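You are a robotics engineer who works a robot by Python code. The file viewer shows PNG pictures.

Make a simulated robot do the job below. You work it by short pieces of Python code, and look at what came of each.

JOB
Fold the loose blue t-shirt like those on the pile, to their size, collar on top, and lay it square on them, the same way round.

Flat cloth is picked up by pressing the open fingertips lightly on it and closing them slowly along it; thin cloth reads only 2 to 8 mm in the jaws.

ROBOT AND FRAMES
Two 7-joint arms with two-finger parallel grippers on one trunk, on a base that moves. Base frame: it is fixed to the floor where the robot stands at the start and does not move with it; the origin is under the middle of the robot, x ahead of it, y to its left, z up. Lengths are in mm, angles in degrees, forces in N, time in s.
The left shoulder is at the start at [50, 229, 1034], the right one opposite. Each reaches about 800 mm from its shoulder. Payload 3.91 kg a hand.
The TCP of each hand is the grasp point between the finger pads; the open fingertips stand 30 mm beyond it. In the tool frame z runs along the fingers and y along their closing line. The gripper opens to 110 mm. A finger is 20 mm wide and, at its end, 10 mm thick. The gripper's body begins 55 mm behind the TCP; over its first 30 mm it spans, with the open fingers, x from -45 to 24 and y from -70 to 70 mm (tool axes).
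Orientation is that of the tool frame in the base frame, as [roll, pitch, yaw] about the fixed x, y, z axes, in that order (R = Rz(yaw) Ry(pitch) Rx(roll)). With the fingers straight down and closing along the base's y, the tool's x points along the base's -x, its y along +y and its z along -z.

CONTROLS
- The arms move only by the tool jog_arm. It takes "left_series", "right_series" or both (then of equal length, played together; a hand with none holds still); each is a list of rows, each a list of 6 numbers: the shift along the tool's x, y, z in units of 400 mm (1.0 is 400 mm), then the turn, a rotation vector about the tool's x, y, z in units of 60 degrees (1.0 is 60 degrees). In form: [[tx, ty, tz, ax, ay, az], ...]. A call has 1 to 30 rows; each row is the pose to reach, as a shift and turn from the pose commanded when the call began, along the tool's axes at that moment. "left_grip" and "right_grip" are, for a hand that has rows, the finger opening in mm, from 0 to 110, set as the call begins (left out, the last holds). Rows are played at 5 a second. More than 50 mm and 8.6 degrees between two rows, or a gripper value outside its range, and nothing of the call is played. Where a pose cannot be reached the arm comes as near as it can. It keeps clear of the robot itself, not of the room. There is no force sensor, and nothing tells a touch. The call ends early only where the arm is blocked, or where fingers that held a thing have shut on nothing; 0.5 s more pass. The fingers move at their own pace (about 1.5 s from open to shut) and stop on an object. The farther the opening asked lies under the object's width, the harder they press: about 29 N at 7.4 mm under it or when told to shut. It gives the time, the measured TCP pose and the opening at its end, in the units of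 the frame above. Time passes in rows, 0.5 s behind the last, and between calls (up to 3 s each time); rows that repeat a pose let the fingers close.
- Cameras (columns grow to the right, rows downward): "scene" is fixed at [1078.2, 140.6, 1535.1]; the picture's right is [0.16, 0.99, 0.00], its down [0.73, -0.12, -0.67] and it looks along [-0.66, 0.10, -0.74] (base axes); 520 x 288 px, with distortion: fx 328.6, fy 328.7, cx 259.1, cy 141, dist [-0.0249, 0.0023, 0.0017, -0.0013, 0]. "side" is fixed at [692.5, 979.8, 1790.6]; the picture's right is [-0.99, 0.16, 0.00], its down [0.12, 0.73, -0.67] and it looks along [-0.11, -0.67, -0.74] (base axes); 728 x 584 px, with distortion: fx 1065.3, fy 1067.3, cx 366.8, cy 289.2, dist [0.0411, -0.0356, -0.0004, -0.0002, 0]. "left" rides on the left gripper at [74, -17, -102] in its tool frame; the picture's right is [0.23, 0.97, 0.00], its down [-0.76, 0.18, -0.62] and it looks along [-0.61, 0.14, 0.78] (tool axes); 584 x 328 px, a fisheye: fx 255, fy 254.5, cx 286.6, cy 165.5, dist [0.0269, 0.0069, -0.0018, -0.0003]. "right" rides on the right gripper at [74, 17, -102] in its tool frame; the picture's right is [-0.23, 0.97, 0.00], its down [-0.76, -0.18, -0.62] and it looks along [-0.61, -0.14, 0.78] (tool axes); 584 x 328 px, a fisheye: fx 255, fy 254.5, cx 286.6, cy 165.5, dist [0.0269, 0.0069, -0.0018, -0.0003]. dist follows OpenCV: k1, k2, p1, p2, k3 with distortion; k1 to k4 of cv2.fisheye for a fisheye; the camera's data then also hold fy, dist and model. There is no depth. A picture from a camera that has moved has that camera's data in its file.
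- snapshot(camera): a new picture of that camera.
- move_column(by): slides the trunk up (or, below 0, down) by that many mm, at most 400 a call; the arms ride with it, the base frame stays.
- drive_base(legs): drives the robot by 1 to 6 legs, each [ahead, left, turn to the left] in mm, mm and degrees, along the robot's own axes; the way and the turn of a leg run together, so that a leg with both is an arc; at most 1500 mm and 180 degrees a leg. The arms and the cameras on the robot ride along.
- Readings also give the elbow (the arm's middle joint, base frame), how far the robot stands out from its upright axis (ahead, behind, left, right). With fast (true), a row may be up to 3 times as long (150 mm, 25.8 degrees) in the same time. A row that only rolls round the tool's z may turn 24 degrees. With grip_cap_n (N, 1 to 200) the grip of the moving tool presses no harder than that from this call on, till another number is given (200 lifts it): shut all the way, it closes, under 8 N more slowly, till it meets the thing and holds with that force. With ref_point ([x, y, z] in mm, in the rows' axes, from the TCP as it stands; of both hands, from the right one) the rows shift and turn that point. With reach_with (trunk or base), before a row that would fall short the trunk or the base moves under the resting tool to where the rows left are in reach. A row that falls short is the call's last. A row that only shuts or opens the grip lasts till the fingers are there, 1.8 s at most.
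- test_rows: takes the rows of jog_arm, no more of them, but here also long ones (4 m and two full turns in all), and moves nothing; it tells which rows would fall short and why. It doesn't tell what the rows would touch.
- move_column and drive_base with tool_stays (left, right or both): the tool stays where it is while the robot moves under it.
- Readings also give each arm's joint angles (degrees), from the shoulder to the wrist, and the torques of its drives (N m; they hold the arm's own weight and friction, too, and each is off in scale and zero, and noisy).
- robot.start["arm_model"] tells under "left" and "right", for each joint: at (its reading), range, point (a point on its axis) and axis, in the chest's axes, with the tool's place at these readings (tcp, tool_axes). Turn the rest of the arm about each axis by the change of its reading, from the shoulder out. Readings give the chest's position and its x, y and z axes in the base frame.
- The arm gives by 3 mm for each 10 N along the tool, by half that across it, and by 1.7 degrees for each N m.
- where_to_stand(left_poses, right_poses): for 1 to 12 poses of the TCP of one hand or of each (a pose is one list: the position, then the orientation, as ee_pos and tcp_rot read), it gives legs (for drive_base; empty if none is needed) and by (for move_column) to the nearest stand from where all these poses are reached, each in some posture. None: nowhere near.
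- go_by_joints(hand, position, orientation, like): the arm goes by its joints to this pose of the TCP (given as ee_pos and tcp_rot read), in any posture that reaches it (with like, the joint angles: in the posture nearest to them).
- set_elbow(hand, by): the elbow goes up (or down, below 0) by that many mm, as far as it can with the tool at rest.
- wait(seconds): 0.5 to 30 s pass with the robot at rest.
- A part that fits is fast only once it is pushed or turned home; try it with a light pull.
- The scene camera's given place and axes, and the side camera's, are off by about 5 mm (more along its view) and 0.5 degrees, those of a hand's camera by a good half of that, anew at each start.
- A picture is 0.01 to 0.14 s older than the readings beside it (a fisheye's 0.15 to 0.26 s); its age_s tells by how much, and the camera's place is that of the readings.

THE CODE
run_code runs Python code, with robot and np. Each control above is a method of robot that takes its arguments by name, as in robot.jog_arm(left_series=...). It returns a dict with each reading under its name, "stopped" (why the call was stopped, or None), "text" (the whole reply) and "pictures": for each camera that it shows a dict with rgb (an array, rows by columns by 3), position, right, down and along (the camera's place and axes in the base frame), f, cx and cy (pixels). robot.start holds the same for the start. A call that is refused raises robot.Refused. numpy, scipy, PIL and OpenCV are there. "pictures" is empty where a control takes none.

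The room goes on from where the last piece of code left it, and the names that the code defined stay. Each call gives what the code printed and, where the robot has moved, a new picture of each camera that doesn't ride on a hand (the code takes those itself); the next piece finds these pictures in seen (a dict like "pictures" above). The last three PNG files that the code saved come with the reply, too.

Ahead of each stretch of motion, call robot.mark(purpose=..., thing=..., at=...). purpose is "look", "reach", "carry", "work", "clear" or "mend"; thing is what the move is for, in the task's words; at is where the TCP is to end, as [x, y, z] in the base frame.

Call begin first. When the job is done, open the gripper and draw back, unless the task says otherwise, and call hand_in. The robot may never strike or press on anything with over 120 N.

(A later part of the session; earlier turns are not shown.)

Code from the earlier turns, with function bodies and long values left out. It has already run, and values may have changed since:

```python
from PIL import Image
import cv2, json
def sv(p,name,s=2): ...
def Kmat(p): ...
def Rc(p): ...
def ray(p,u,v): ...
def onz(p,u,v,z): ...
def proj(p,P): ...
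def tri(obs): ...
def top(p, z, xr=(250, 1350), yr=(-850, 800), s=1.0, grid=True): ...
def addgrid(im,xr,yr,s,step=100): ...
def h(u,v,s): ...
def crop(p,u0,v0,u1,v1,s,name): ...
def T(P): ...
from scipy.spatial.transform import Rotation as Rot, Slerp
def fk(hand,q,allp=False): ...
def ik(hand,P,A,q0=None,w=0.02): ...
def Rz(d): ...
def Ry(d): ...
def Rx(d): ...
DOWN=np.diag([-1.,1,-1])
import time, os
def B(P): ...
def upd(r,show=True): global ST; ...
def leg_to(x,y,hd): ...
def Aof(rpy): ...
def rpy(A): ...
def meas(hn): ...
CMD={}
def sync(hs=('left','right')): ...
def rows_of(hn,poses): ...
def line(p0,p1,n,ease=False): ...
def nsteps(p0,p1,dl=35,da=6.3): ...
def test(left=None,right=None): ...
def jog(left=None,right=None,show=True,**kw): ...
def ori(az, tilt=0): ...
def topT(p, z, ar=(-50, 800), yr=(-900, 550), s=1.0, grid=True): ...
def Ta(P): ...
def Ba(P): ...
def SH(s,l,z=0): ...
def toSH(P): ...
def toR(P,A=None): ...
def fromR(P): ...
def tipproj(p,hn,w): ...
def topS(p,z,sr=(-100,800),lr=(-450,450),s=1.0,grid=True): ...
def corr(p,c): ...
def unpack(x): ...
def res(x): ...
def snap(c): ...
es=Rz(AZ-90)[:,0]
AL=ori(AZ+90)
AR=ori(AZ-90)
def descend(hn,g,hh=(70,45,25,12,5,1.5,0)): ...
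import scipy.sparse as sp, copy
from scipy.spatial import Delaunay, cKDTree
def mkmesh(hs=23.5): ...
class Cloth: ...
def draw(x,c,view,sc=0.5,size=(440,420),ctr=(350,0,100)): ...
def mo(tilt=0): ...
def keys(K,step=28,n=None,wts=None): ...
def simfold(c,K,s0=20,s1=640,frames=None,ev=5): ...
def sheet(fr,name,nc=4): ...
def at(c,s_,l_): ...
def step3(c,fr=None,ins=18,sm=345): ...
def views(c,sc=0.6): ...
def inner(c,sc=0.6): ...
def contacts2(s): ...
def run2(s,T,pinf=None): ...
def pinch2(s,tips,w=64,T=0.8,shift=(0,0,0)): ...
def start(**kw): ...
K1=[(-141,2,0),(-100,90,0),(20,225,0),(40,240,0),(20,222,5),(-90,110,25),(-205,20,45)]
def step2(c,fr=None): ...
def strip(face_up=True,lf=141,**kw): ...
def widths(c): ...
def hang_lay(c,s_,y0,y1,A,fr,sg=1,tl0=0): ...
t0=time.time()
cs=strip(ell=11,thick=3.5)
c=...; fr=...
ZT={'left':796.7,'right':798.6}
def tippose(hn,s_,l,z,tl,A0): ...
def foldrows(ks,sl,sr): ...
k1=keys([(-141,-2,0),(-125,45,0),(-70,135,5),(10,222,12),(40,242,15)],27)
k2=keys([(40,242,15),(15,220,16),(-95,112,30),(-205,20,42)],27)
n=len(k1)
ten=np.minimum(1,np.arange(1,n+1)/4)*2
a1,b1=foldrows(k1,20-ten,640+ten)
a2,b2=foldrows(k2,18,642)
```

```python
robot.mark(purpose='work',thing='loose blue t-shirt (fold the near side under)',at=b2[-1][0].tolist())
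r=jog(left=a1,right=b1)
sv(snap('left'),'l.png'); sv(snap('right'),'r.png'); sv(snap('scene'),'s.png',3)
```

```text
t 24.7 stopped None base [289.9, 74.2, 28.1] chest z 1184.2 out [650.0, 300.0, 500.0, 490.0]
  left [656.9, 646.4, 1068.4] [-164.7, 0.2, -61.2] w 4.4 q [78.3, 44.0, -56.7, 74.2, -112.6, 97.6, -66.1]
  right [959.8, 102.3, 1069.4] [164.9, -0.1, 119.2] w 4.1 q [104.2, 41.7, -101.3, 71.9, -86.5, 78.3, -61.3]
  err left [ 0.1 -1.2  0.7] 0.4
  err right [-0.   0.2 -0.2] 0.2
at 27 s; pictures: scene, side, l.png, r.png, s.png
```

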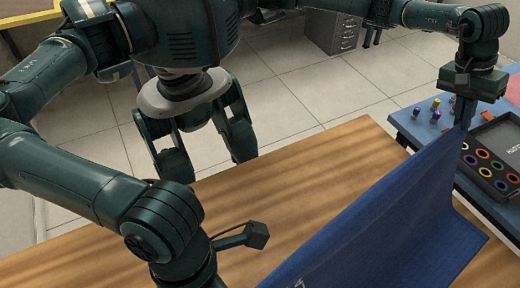

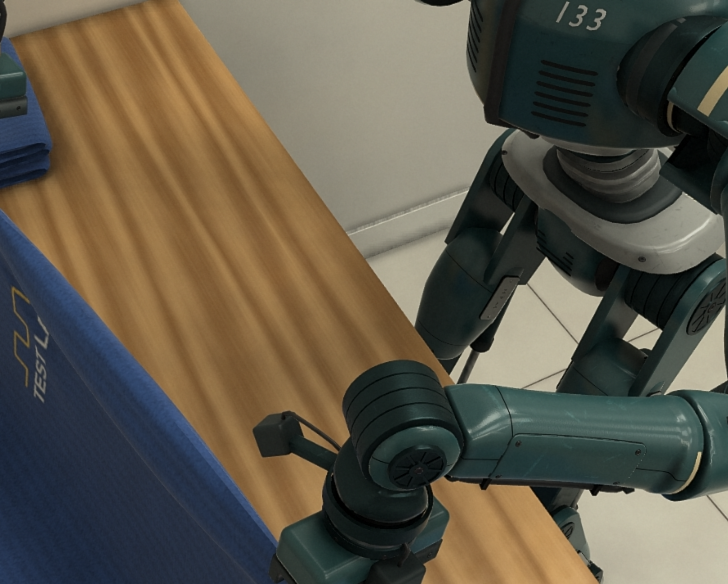

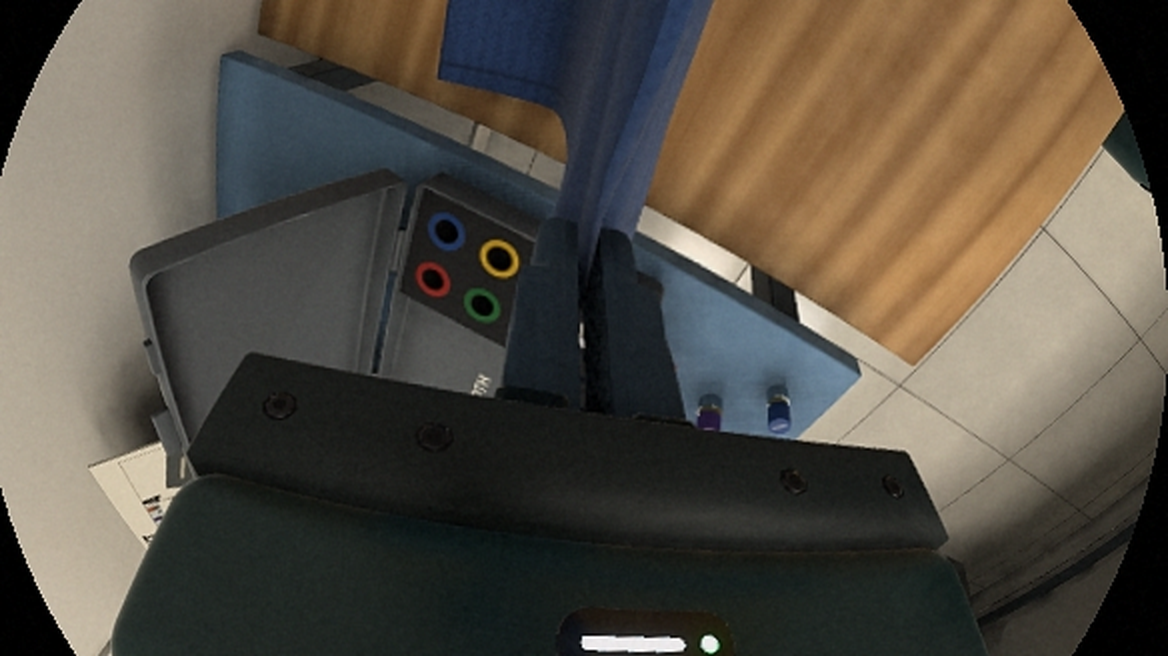

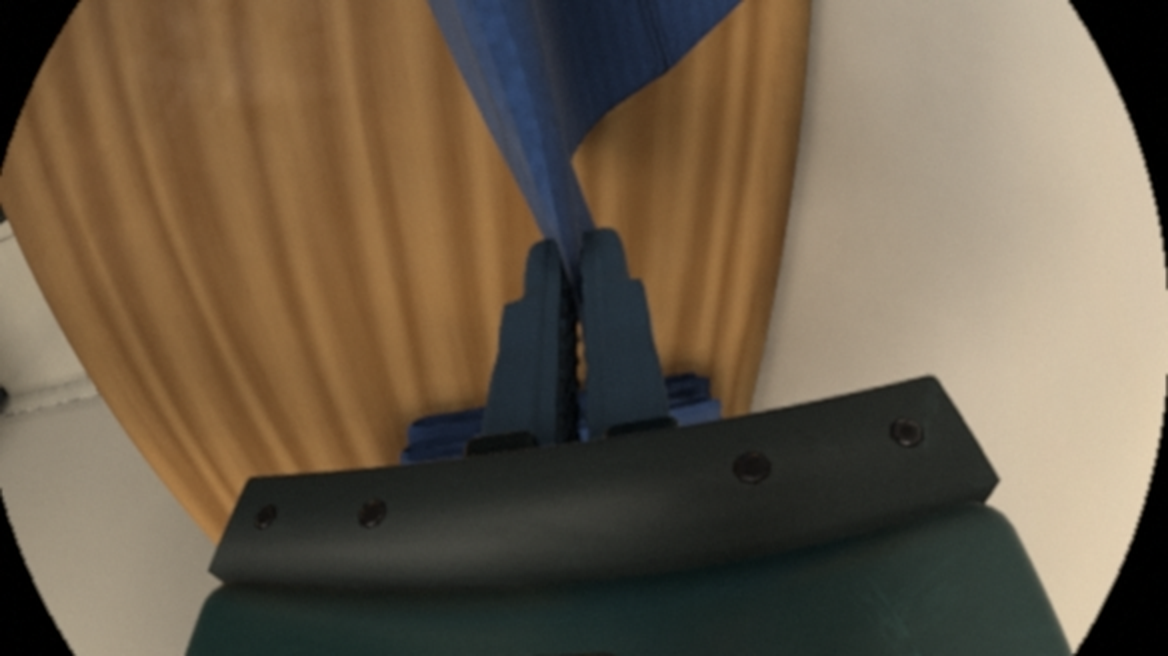

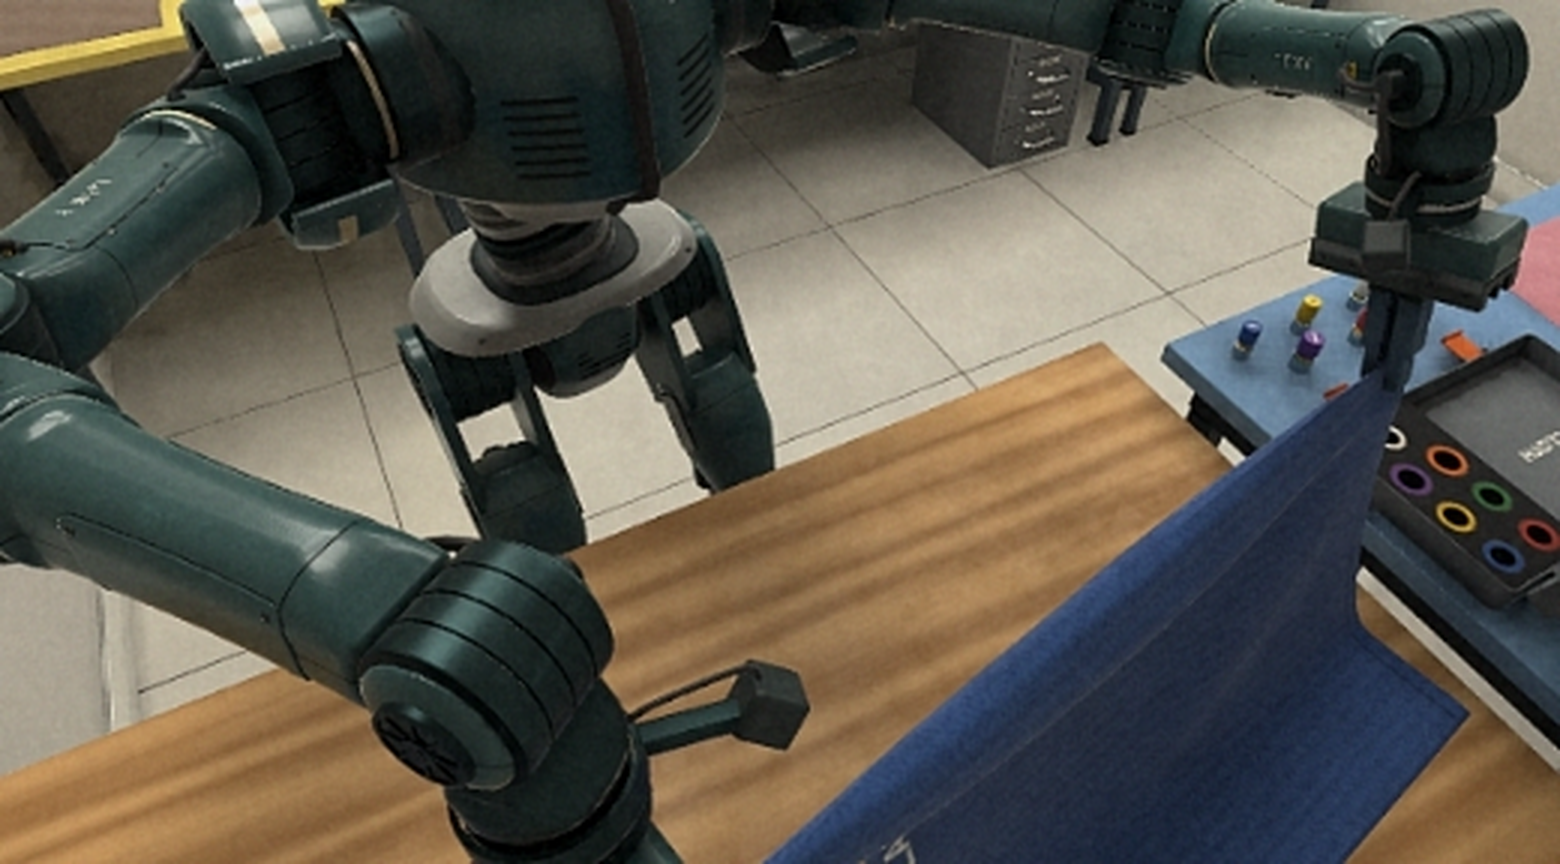

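```python
Dn=snap('side'); Sn=snap('scene')
def over(p,pts,name,s=2,col=(255,0,0)):
    im=cv2.resize(p['rgb'],None,fx=s,fy=s,interpolation=cv2.INTER_CUBIC)
    for uv in proj(p,np.array(pts)): cv2.circle(im,(int((uv[0]+.5)*s),int((uv[1]+.5)*s)),2,col,-1)
    Image.fromarray(im).save(name)
pts=[SH(s_,33,798+z) for s_ in np.arange(20,641,20) for z in (265,235)]
over(Dn,pts,'a.png',2); over(Sn,pts,'b.png',3)
print(toSH(onz(Sn,*h(1469,712,3),798)))
```

```text
[ -1.09125908 221.53941731]
at 27 s; pictures: a.png, b.png
```

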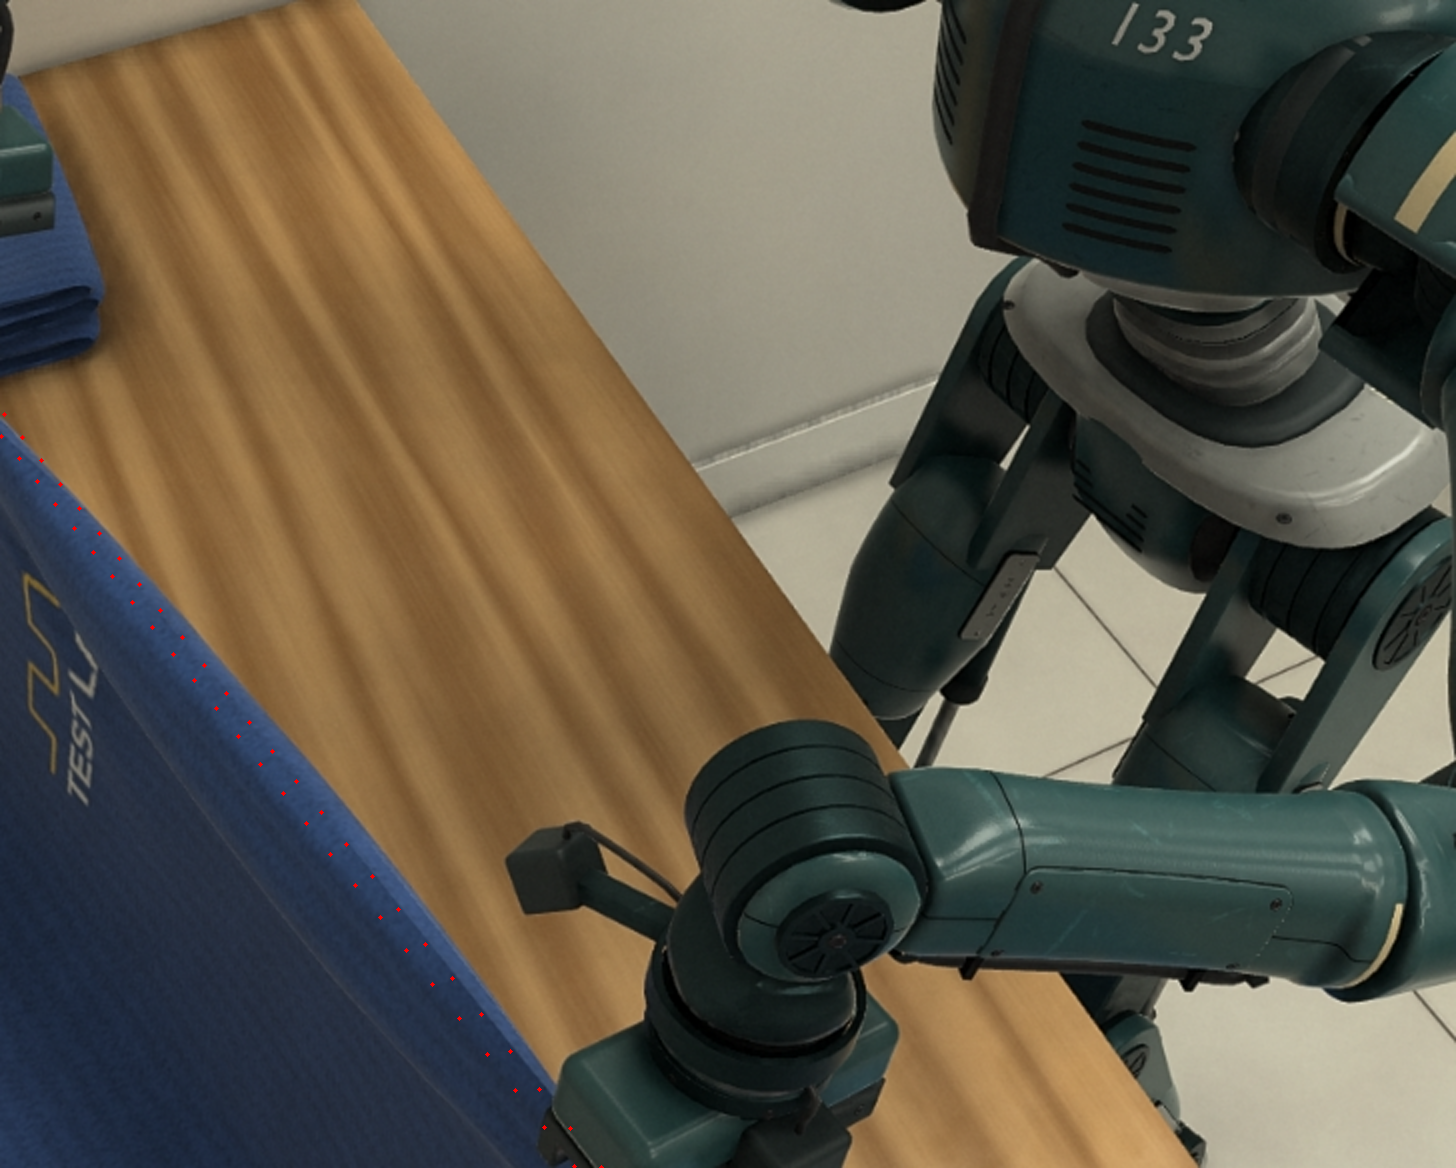

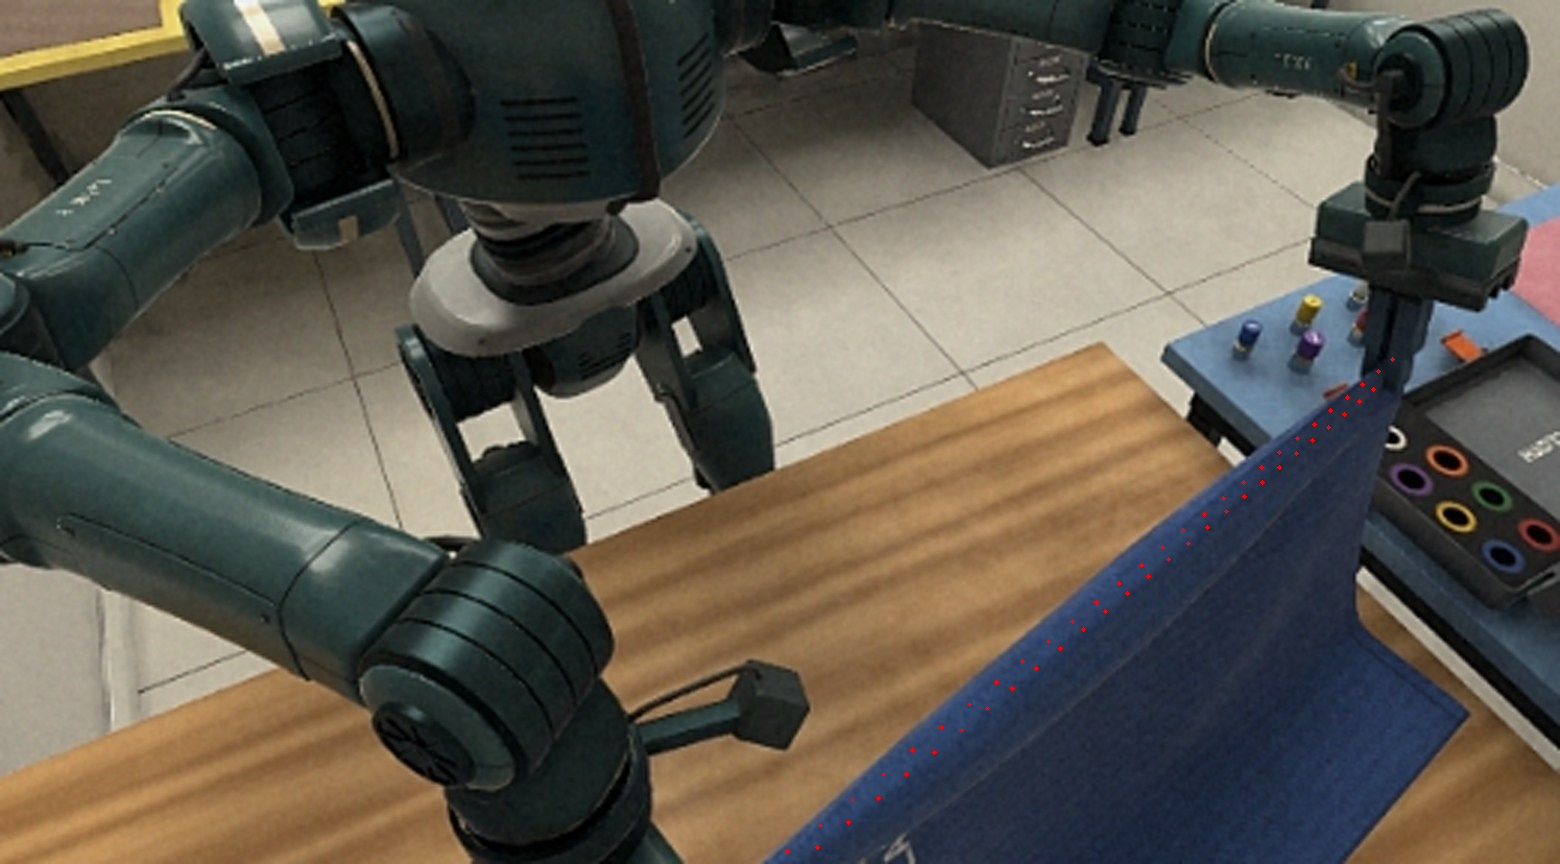

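```python
r=jog(left=a2,right=b2)
sv(snap('left'),'l.png'); sv(snap('right'),'r.png')
Dn=snap('side'); Sn=snap('scene')
def mos(z=800,sr=(-100,800),lr=(-350,400),s=1.3,ps=None):
    ims=[topS(p,z,sr,lr,s,False) for p in (ps or (Sn,Dn))]; m=ims[0].copy()
    for im in ims[1:]: k=cv2.erode((im.sum(2)>0).astype(np.uint8),np.ones((5,5)))>0; m[k]=im[k]
    return addgrid(m,lr,(-sr[1],-sr[0]),s)
Image.fromarray(mos()).save('t.png')
```

```text
t 32.5 stopped None base [289.9, 74.2, 28.1] chest z 1184.4 out [380.0, 300.0, 510.0, 360.0]
  left [432.1, 522.8, 839.5] [-137.7, 0.2, -61.2] w 4.4 q [-36.0, 42.2, 5.7, 133.4, -163.9, 53.9, -58.5]
  right [735.0, -23.1, 840.7] [138.3, 0.1, 119.0] w 4.1 q [-26.5, 14.3, 9.4, 133.9, -164.0, 66.5, -87.6]
  err left [0.2 0.1 0.5] 0.4
  err right [ 0.1 -0.3 -0.2] 0.3
at 33 s; pictures: scene, side, l.png, r.png, t.png
```

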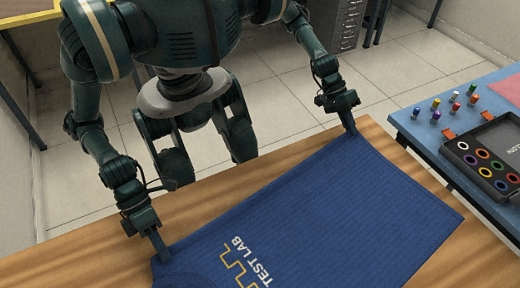

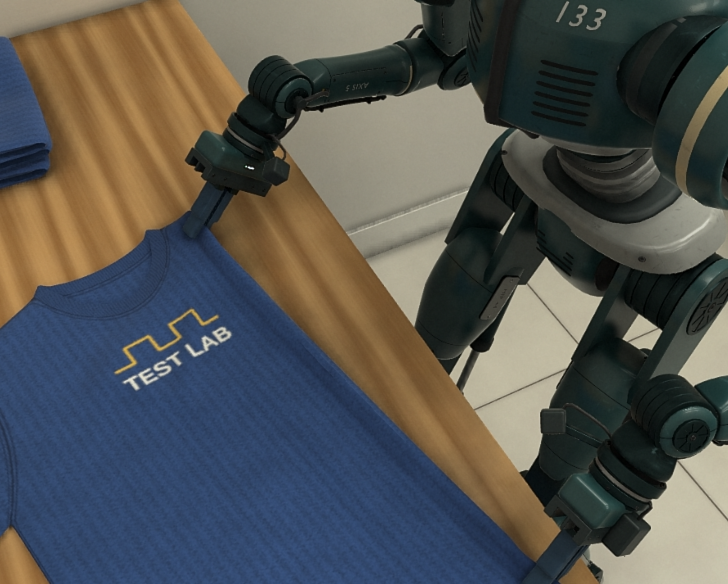

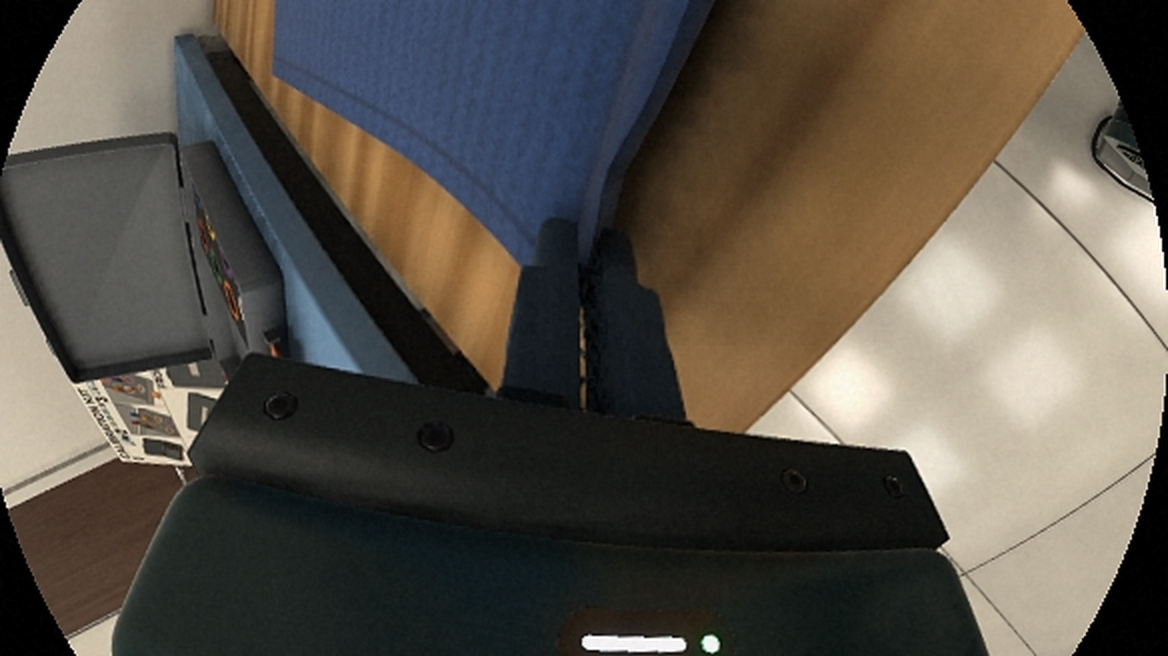

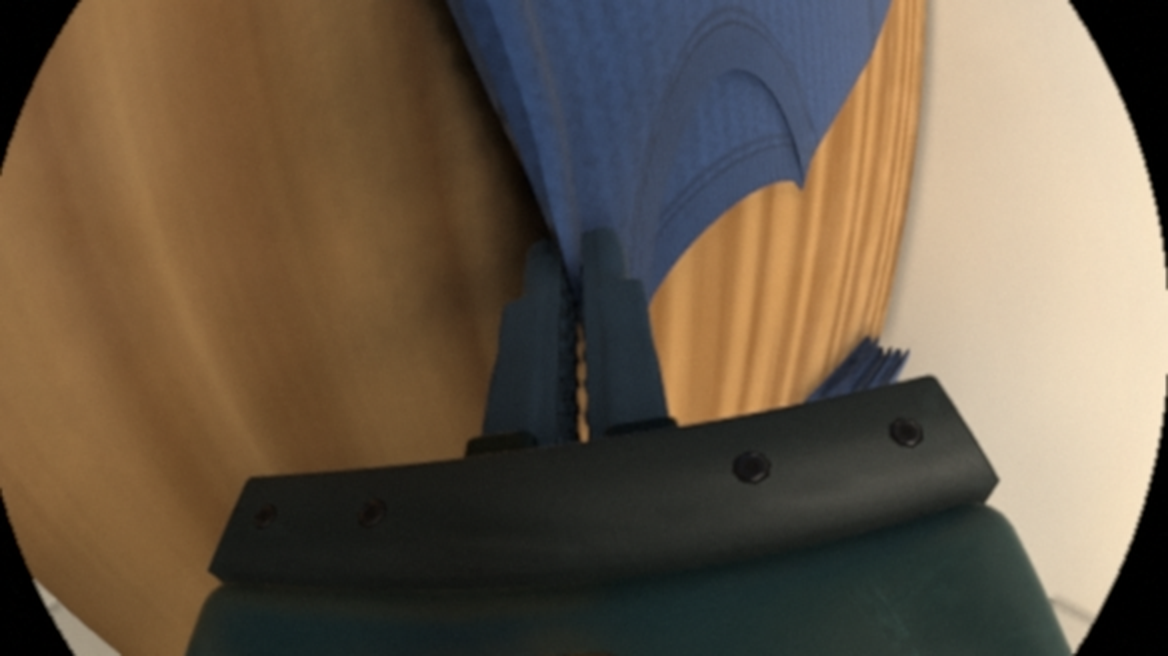

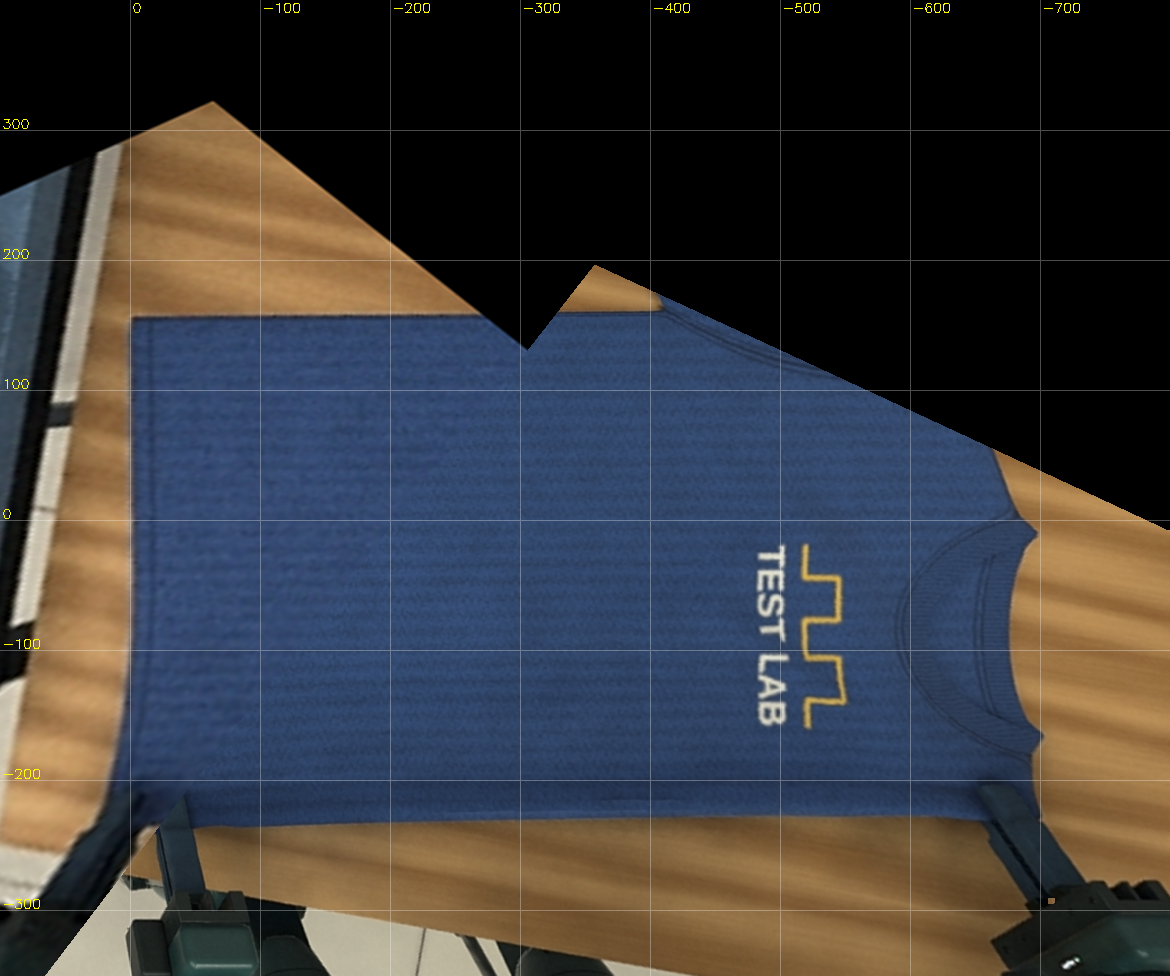

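```python
kr=np.vstack([[(-205,20,42)],keys([(-205,20,42),(-232,42,38),(-238,85,25),(-190,125,10),(-120,130,0)],30,wts=[1,1,4])])
a3,b3=foldrows(kr,18,642); print(len(kr))
r=test(a3,b3)
if 'every row' in r['text']:
    robot.mark(purpose='clear',thing='loose blue t-shirt',at=b3[-1][0].tolist())
    jog(left=a3,right=b3,left_grip=28,right_grip=28)
    Dn=snap('side'); Sn=snap('scene'); Image.fromarray(mos()).save('t.png')
    L3=snap('left'); R3=snap('right'); sv(L3,'l.png'); sv(R3,'r.png')
```

```text
12
every row is in reach
t 36.2 stopped None base [289.9, 74.2, 28.1] chest z 1184.0 out [510.0, 300.0, 550.0, 510.0]
  left [523.7, 573.4, 956.9] [-179.8, 0.0, -61.2] w 28.5 q [45.0, 55.3, -37.4, 103.9, -111.0, 107.3, -55.1]
  right [826.6, 28.3, 958.5] [179.9, 0.0, 118.8] w 28.1 q [43.6, 44.1, -31.9, 102.7, -119.0, 115.1, -55.7]
  err left [-0.1 -0.3  0.2] 0.3
  err right [-0.2  0.1 -0.1] 0.3
at 36 s; pictures: scene, side, t.png, l.png, r.png
```

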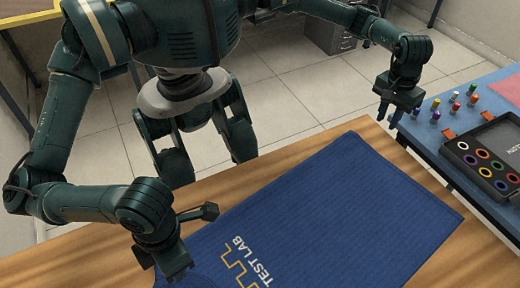

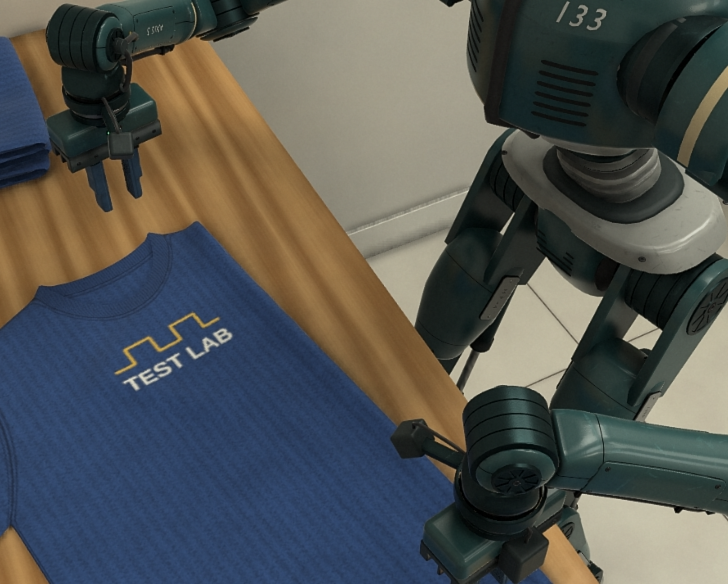

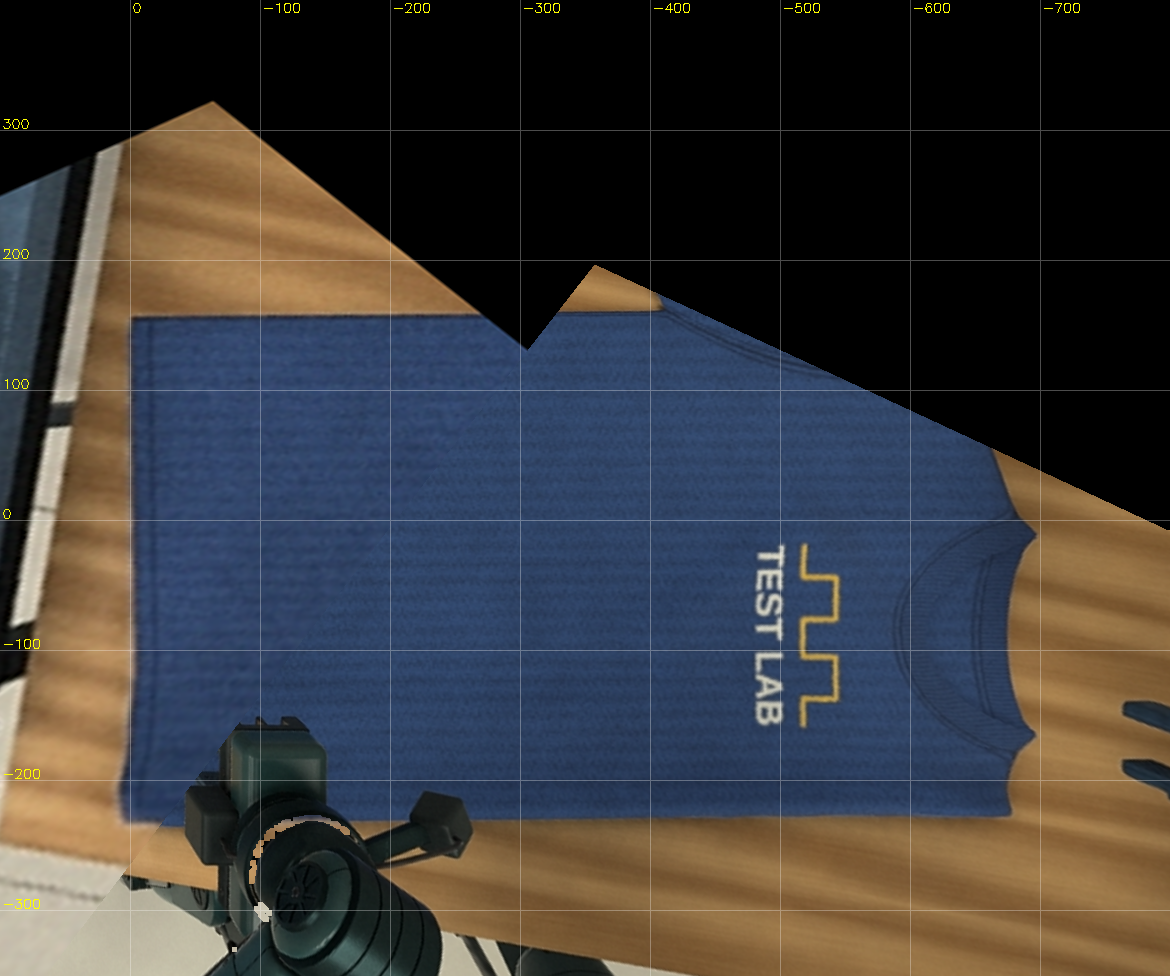

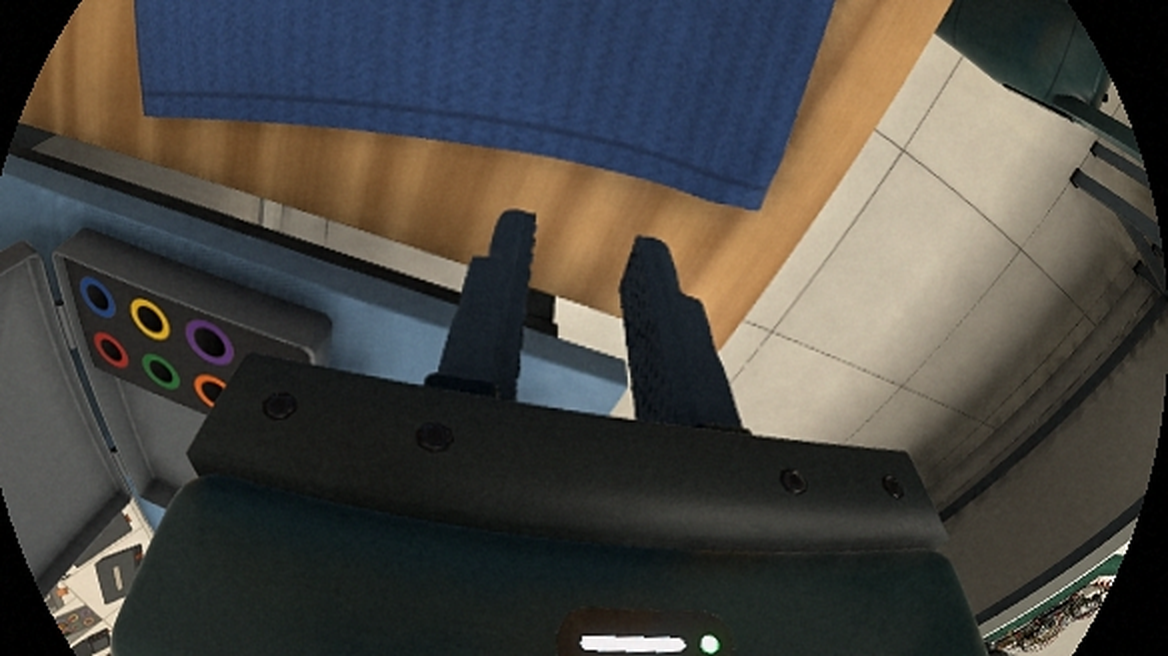

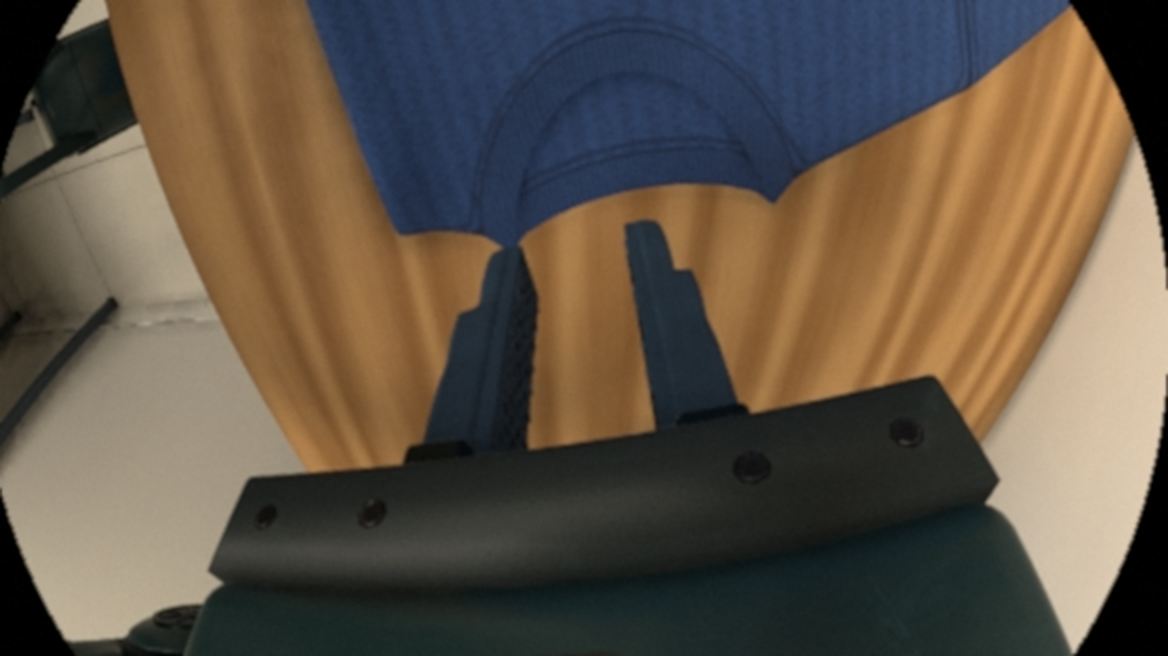

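```python
def t3(obs): X,e=tri(obs); return np.r_[toSH(X),X[2]].round(1),e
print('shoulder corner',t3([(Dn,198,222),(R3,*h(399,235,2))]))
print('hem corner',t3([(Sn,350,129.5),(L3,*h(759,210,2))]))
print('hem far',t3([(Sn,464,215),(L3,*h(145,115,2))]))
print('collar far',t3([(Dn,39,286),(R3,*h(775,203,2))]))
print('seam far',toSH(onz(R3,*h(975,86,2),799)))
def step2(c,K,fr=None,lf=141,sh=28):
    l2=at(c,330,lf)[1]
    c.pinch([(np.array([20,l2,2.]),mo()),(np.array([640,l2,2.]),mo())],shift=(0,-sh,0))
    simfold(c,[(l2+a,b,d) for a,b,d in K],19,641,fr,4); c.run(0.4); c.run(0.8)
K2=[(-28,2,0),(-60,90,0),(-150,190,0),(-240,232,5),(-225,212,3),(-130,112,-10),(-20,20,-25)]
fr=[]
for ell in (14,22):
    c=start(ell=ell,thick=3.5); simfold(c,K1,19,641); c.run(1.0); print(ell,c.x[:,2].max(),c.x[:,1].min(),at(c,330,0)); 
    globals()['c1_%d'%ell]=copy.deepcopy(c); f=[]; step2(c,K2,f); fr+=f[1:6]+views(c,0.43); print(widths(c),c.x[:,1].min(),c.x[:,1].max(),at(c,330,0))
sheet(fr,'a.png')
```

```text
shoulder corner (array([ 669.2, -226.6,  806.2]), [2.3, 2.3])
hem corner (array([   3.5, -227.2,  807.5]), [0.5, 0.5])
hem far (array([ -2.3, 149.6, 800.7]), [2.6, 2.6])
collar far (array([708.6, -13.7, 787.2]), [0.0, 0.0])
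seam far [643.83151096 117.05984007]
14 33.13001452381205 -230.6310314129536 [330.75244669 -90.69559004   2.56334365]
([286, 276, 279, 289], 699, 38) -234.45291131881763 56.19701153934198 [330.13874885 -91.16165995   2.80874088]
22 26.433566040497908 -233.435309163616 [330.64994288 -91.23512514   2.80570003]
([278, 279, 281, 282], 700, 27) -232.8117052430473 49.2502741876055 [330.76026447 -90.14949814   3.44434451]
at 36 s; pictures: a.png
```

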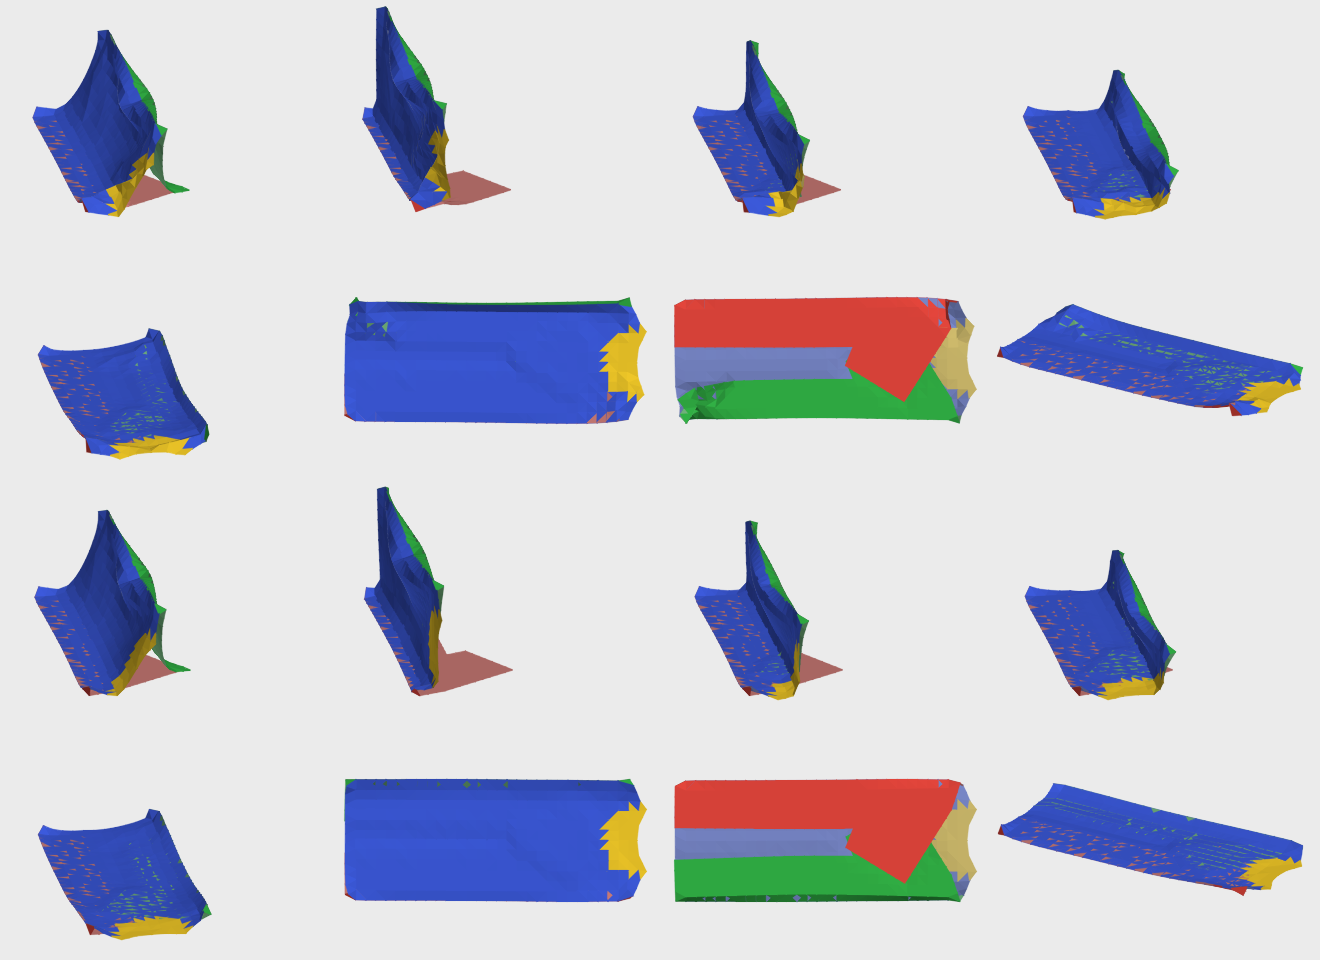

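```python
for fw in (0,50,80):
    print('forward',fw)
    for l,z,tl in ((50,0,0),(-190,232,5),(30,20,-25),(30,20,-15),(55,60,-20)):
        o=[]
        for hn,s_,A0 in (('left',20,AL),('right',640,AR)):
            P,A=toR(*tippose(hn,s_,l,z,tl,A0)); q,e=ik(hn,P-[fw,0,0],A,[70,50,-70,80,-100,80,-55]); o.append((q.round().astype(int).tolist(),round(e)))
        print(l,z,tl,o)
# body outline: chest front edge, pelvis, thighs
for nm,a,b in [('chest bottom front',(217,66),(489,122)),('pelvis front',(193,113),(528,203)),('right thigh top',(173,150),(460,238)),('left thigh top',(238,121),(596,345))]:
    X,e=tri([(Sn,*a),(Dn,*b)]); print(nm,toR(X).round()+[0,0,1184],Ta(X).round(),e)
```

```text
forward 0
50 0 0 [([70, 25, -76, 32, -104, 77, -83], 0), ([71, 19, -77, 27, -105, 77, -83], 0)]
-190 232 5 [([78, 76, -64, 123, -88, 101, -43], 0), ([80, 69, -65, 122, -89, 102, -39], 0)]
30 20 -25 [([75, 13, -79, 8, -101, 93, -94], 40), ([75, 8, -79, 8, -102, 93, -92], 45)]
30 20 -15 [([75, 13, -77, 8, -103, 89, -95], 13), ([75, 9, -77, 8, -104, 89, -93], 17)]
55 60 -20 [([79, 13, -79, 8, -102, 93, -94], 38), ([79, 8, -79, 8, -102, 92, -92], 42)]
forward 50
50 0 0 [([66, 39, -77, 59, -105, 78, -70], 0), ([67, 34, -78, 57, -106, 79, -68], 0)]
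-190 232 5 [([78, 85, -63, 133, -84, 99, -40], 0), ([79, 76, -63, 133, -85, 101, -35], 0)]
30 20 -25 [([73, 14, -78, 8, -103, 99, -95], 6), ([74, 9, -79, 8, -102, 98, -93], 10)]
30 20 -15 [([70, 31, -77, 43, -100, 93, -78], 0), ([71, 25, -78, 40, -101, 94, -77], 0)]
55 60 -20 [([78, 14, -78, 8, -103, 99, -95], 3), ([78, 9, -77, 8, -104, 99, -93], 7)]
forward 80
50 0 0 [([64, 45, -77, 70, -105, 78, -64], 0), ([65, 40, -78, 69, -106, 79, -62], 0)]
-190 232 5 [([78, 90, -62, 139, -82, 97, -40], 0), ([79, 80, -62, 138, -83, 100, -33], 0)]
30 20 -25 [([69, 28, -78, 37, -99, 102, -80], 0), ([70, 22, -78, 34, -99, 102, -80], 0)]
30 20 -15 [([67, 39, -77, 58, -99, 93, -71], 0), ([69, 33, -78, 56, -99, 94, -69], 0)]
55 60 -20 [([73, 30, -77, 40, -99, 102, -79], 0), ([74, 23, -77, 37, -99, 102, -78], 0)]
chest bottom front [ 162.   -2. 1088.] [ -72.    9. 1088.] [0.9, 0.9]
pelvis front [ 44. -38. 876.] [-182.  -47.  876.] [5.9, 5.9]
right thigh top [  61. -125.  769.] [-149. -130.  769.] [6.7, 6.7]
left thigh top [ 49. 114. 756.] [-204.  104.  756.] [3.9, 3.9]
at 36 s; pictures: none, as the robot has not moved
```

```python
gl=tippose('left',20,48,-2,0,AL); gr=tippose('right',638,51,-2,0,AR)
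robot.mark(purpose='reach',thing='loose blue t-shirt (far fold line)',at=gr[0].tolist())
upd(robot.drive_base(legs=[[80,0,0]])); sync()
def approach(hn,g,n=9,hh=45):
    P0,A0=CMD[hn]; mid=g[0]-g[1][:,2]*hh
    k=keys([P0,mid,g[0]-g[1][:,2]*12],n=n-2); s=Slerp([0,1],Rot.from_matrix([A0,g[1]]))
    return [(p,s(min(1,(i+1)/(n-4))).as_matrix()) for i,p in enumerate(k)]+[(g[0]-g[1][:,2]*3,g[1]),g]
a4=approach('left',gl); b4=approach('right',gr)
r=test(a4,b4)
if 'every row' in r['text']:
    jog(left=a4,right=b4,left_grip=64,right_grip=64)
    L4=snap('left'); R4=snap('right'); sv(L4,'l.png'); sv(R4,'r.png')
```

```text
t 37.6 stopped None base [353.1, 110.5, 27.8] chest z 1184.0 out [510.0, 300.0, 550.0, 510.0]
  left [591.6, 609.7, 956.5] [-179.7, 0.0, -61.1] w 28.5 q [45.0, 55.3, -37.3, 104.0, -111.0, 107.2, -55.0]
  right [895.1, 65.1, 958.3] [179.9, 0.0, 118.9] w 28.1 q [43.6, 44.1, -31.9, 102.6, -119.0, 115.1, -55.7]
every row is in reach
t 39.6 stopped None base [353.5, 110.7, 27.8] chest z 1183.7 out [610.0, 300.0, 490.0, 460.0]
  left [671.7, 653.5, 825.2] [-179.8, 0.1, -61.2] w 64.4 q [49.3, 40.0, -50.5, 70.0, -121.8, 88.6, -69.5]
  right [974.5, 114.6, 828.2] [179.9, 0.0, 118.9] w 64.0 q [52.2, 34.0, -52.9, 67.5, -123.2, 89.6, -67.6]
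  err left [ 0.1 -0.   0.5] 0.3
  err right [ 0.2 -0.1  1.6] 0.2
at 40 s; pictures: scene, side, l.png, r.png
```

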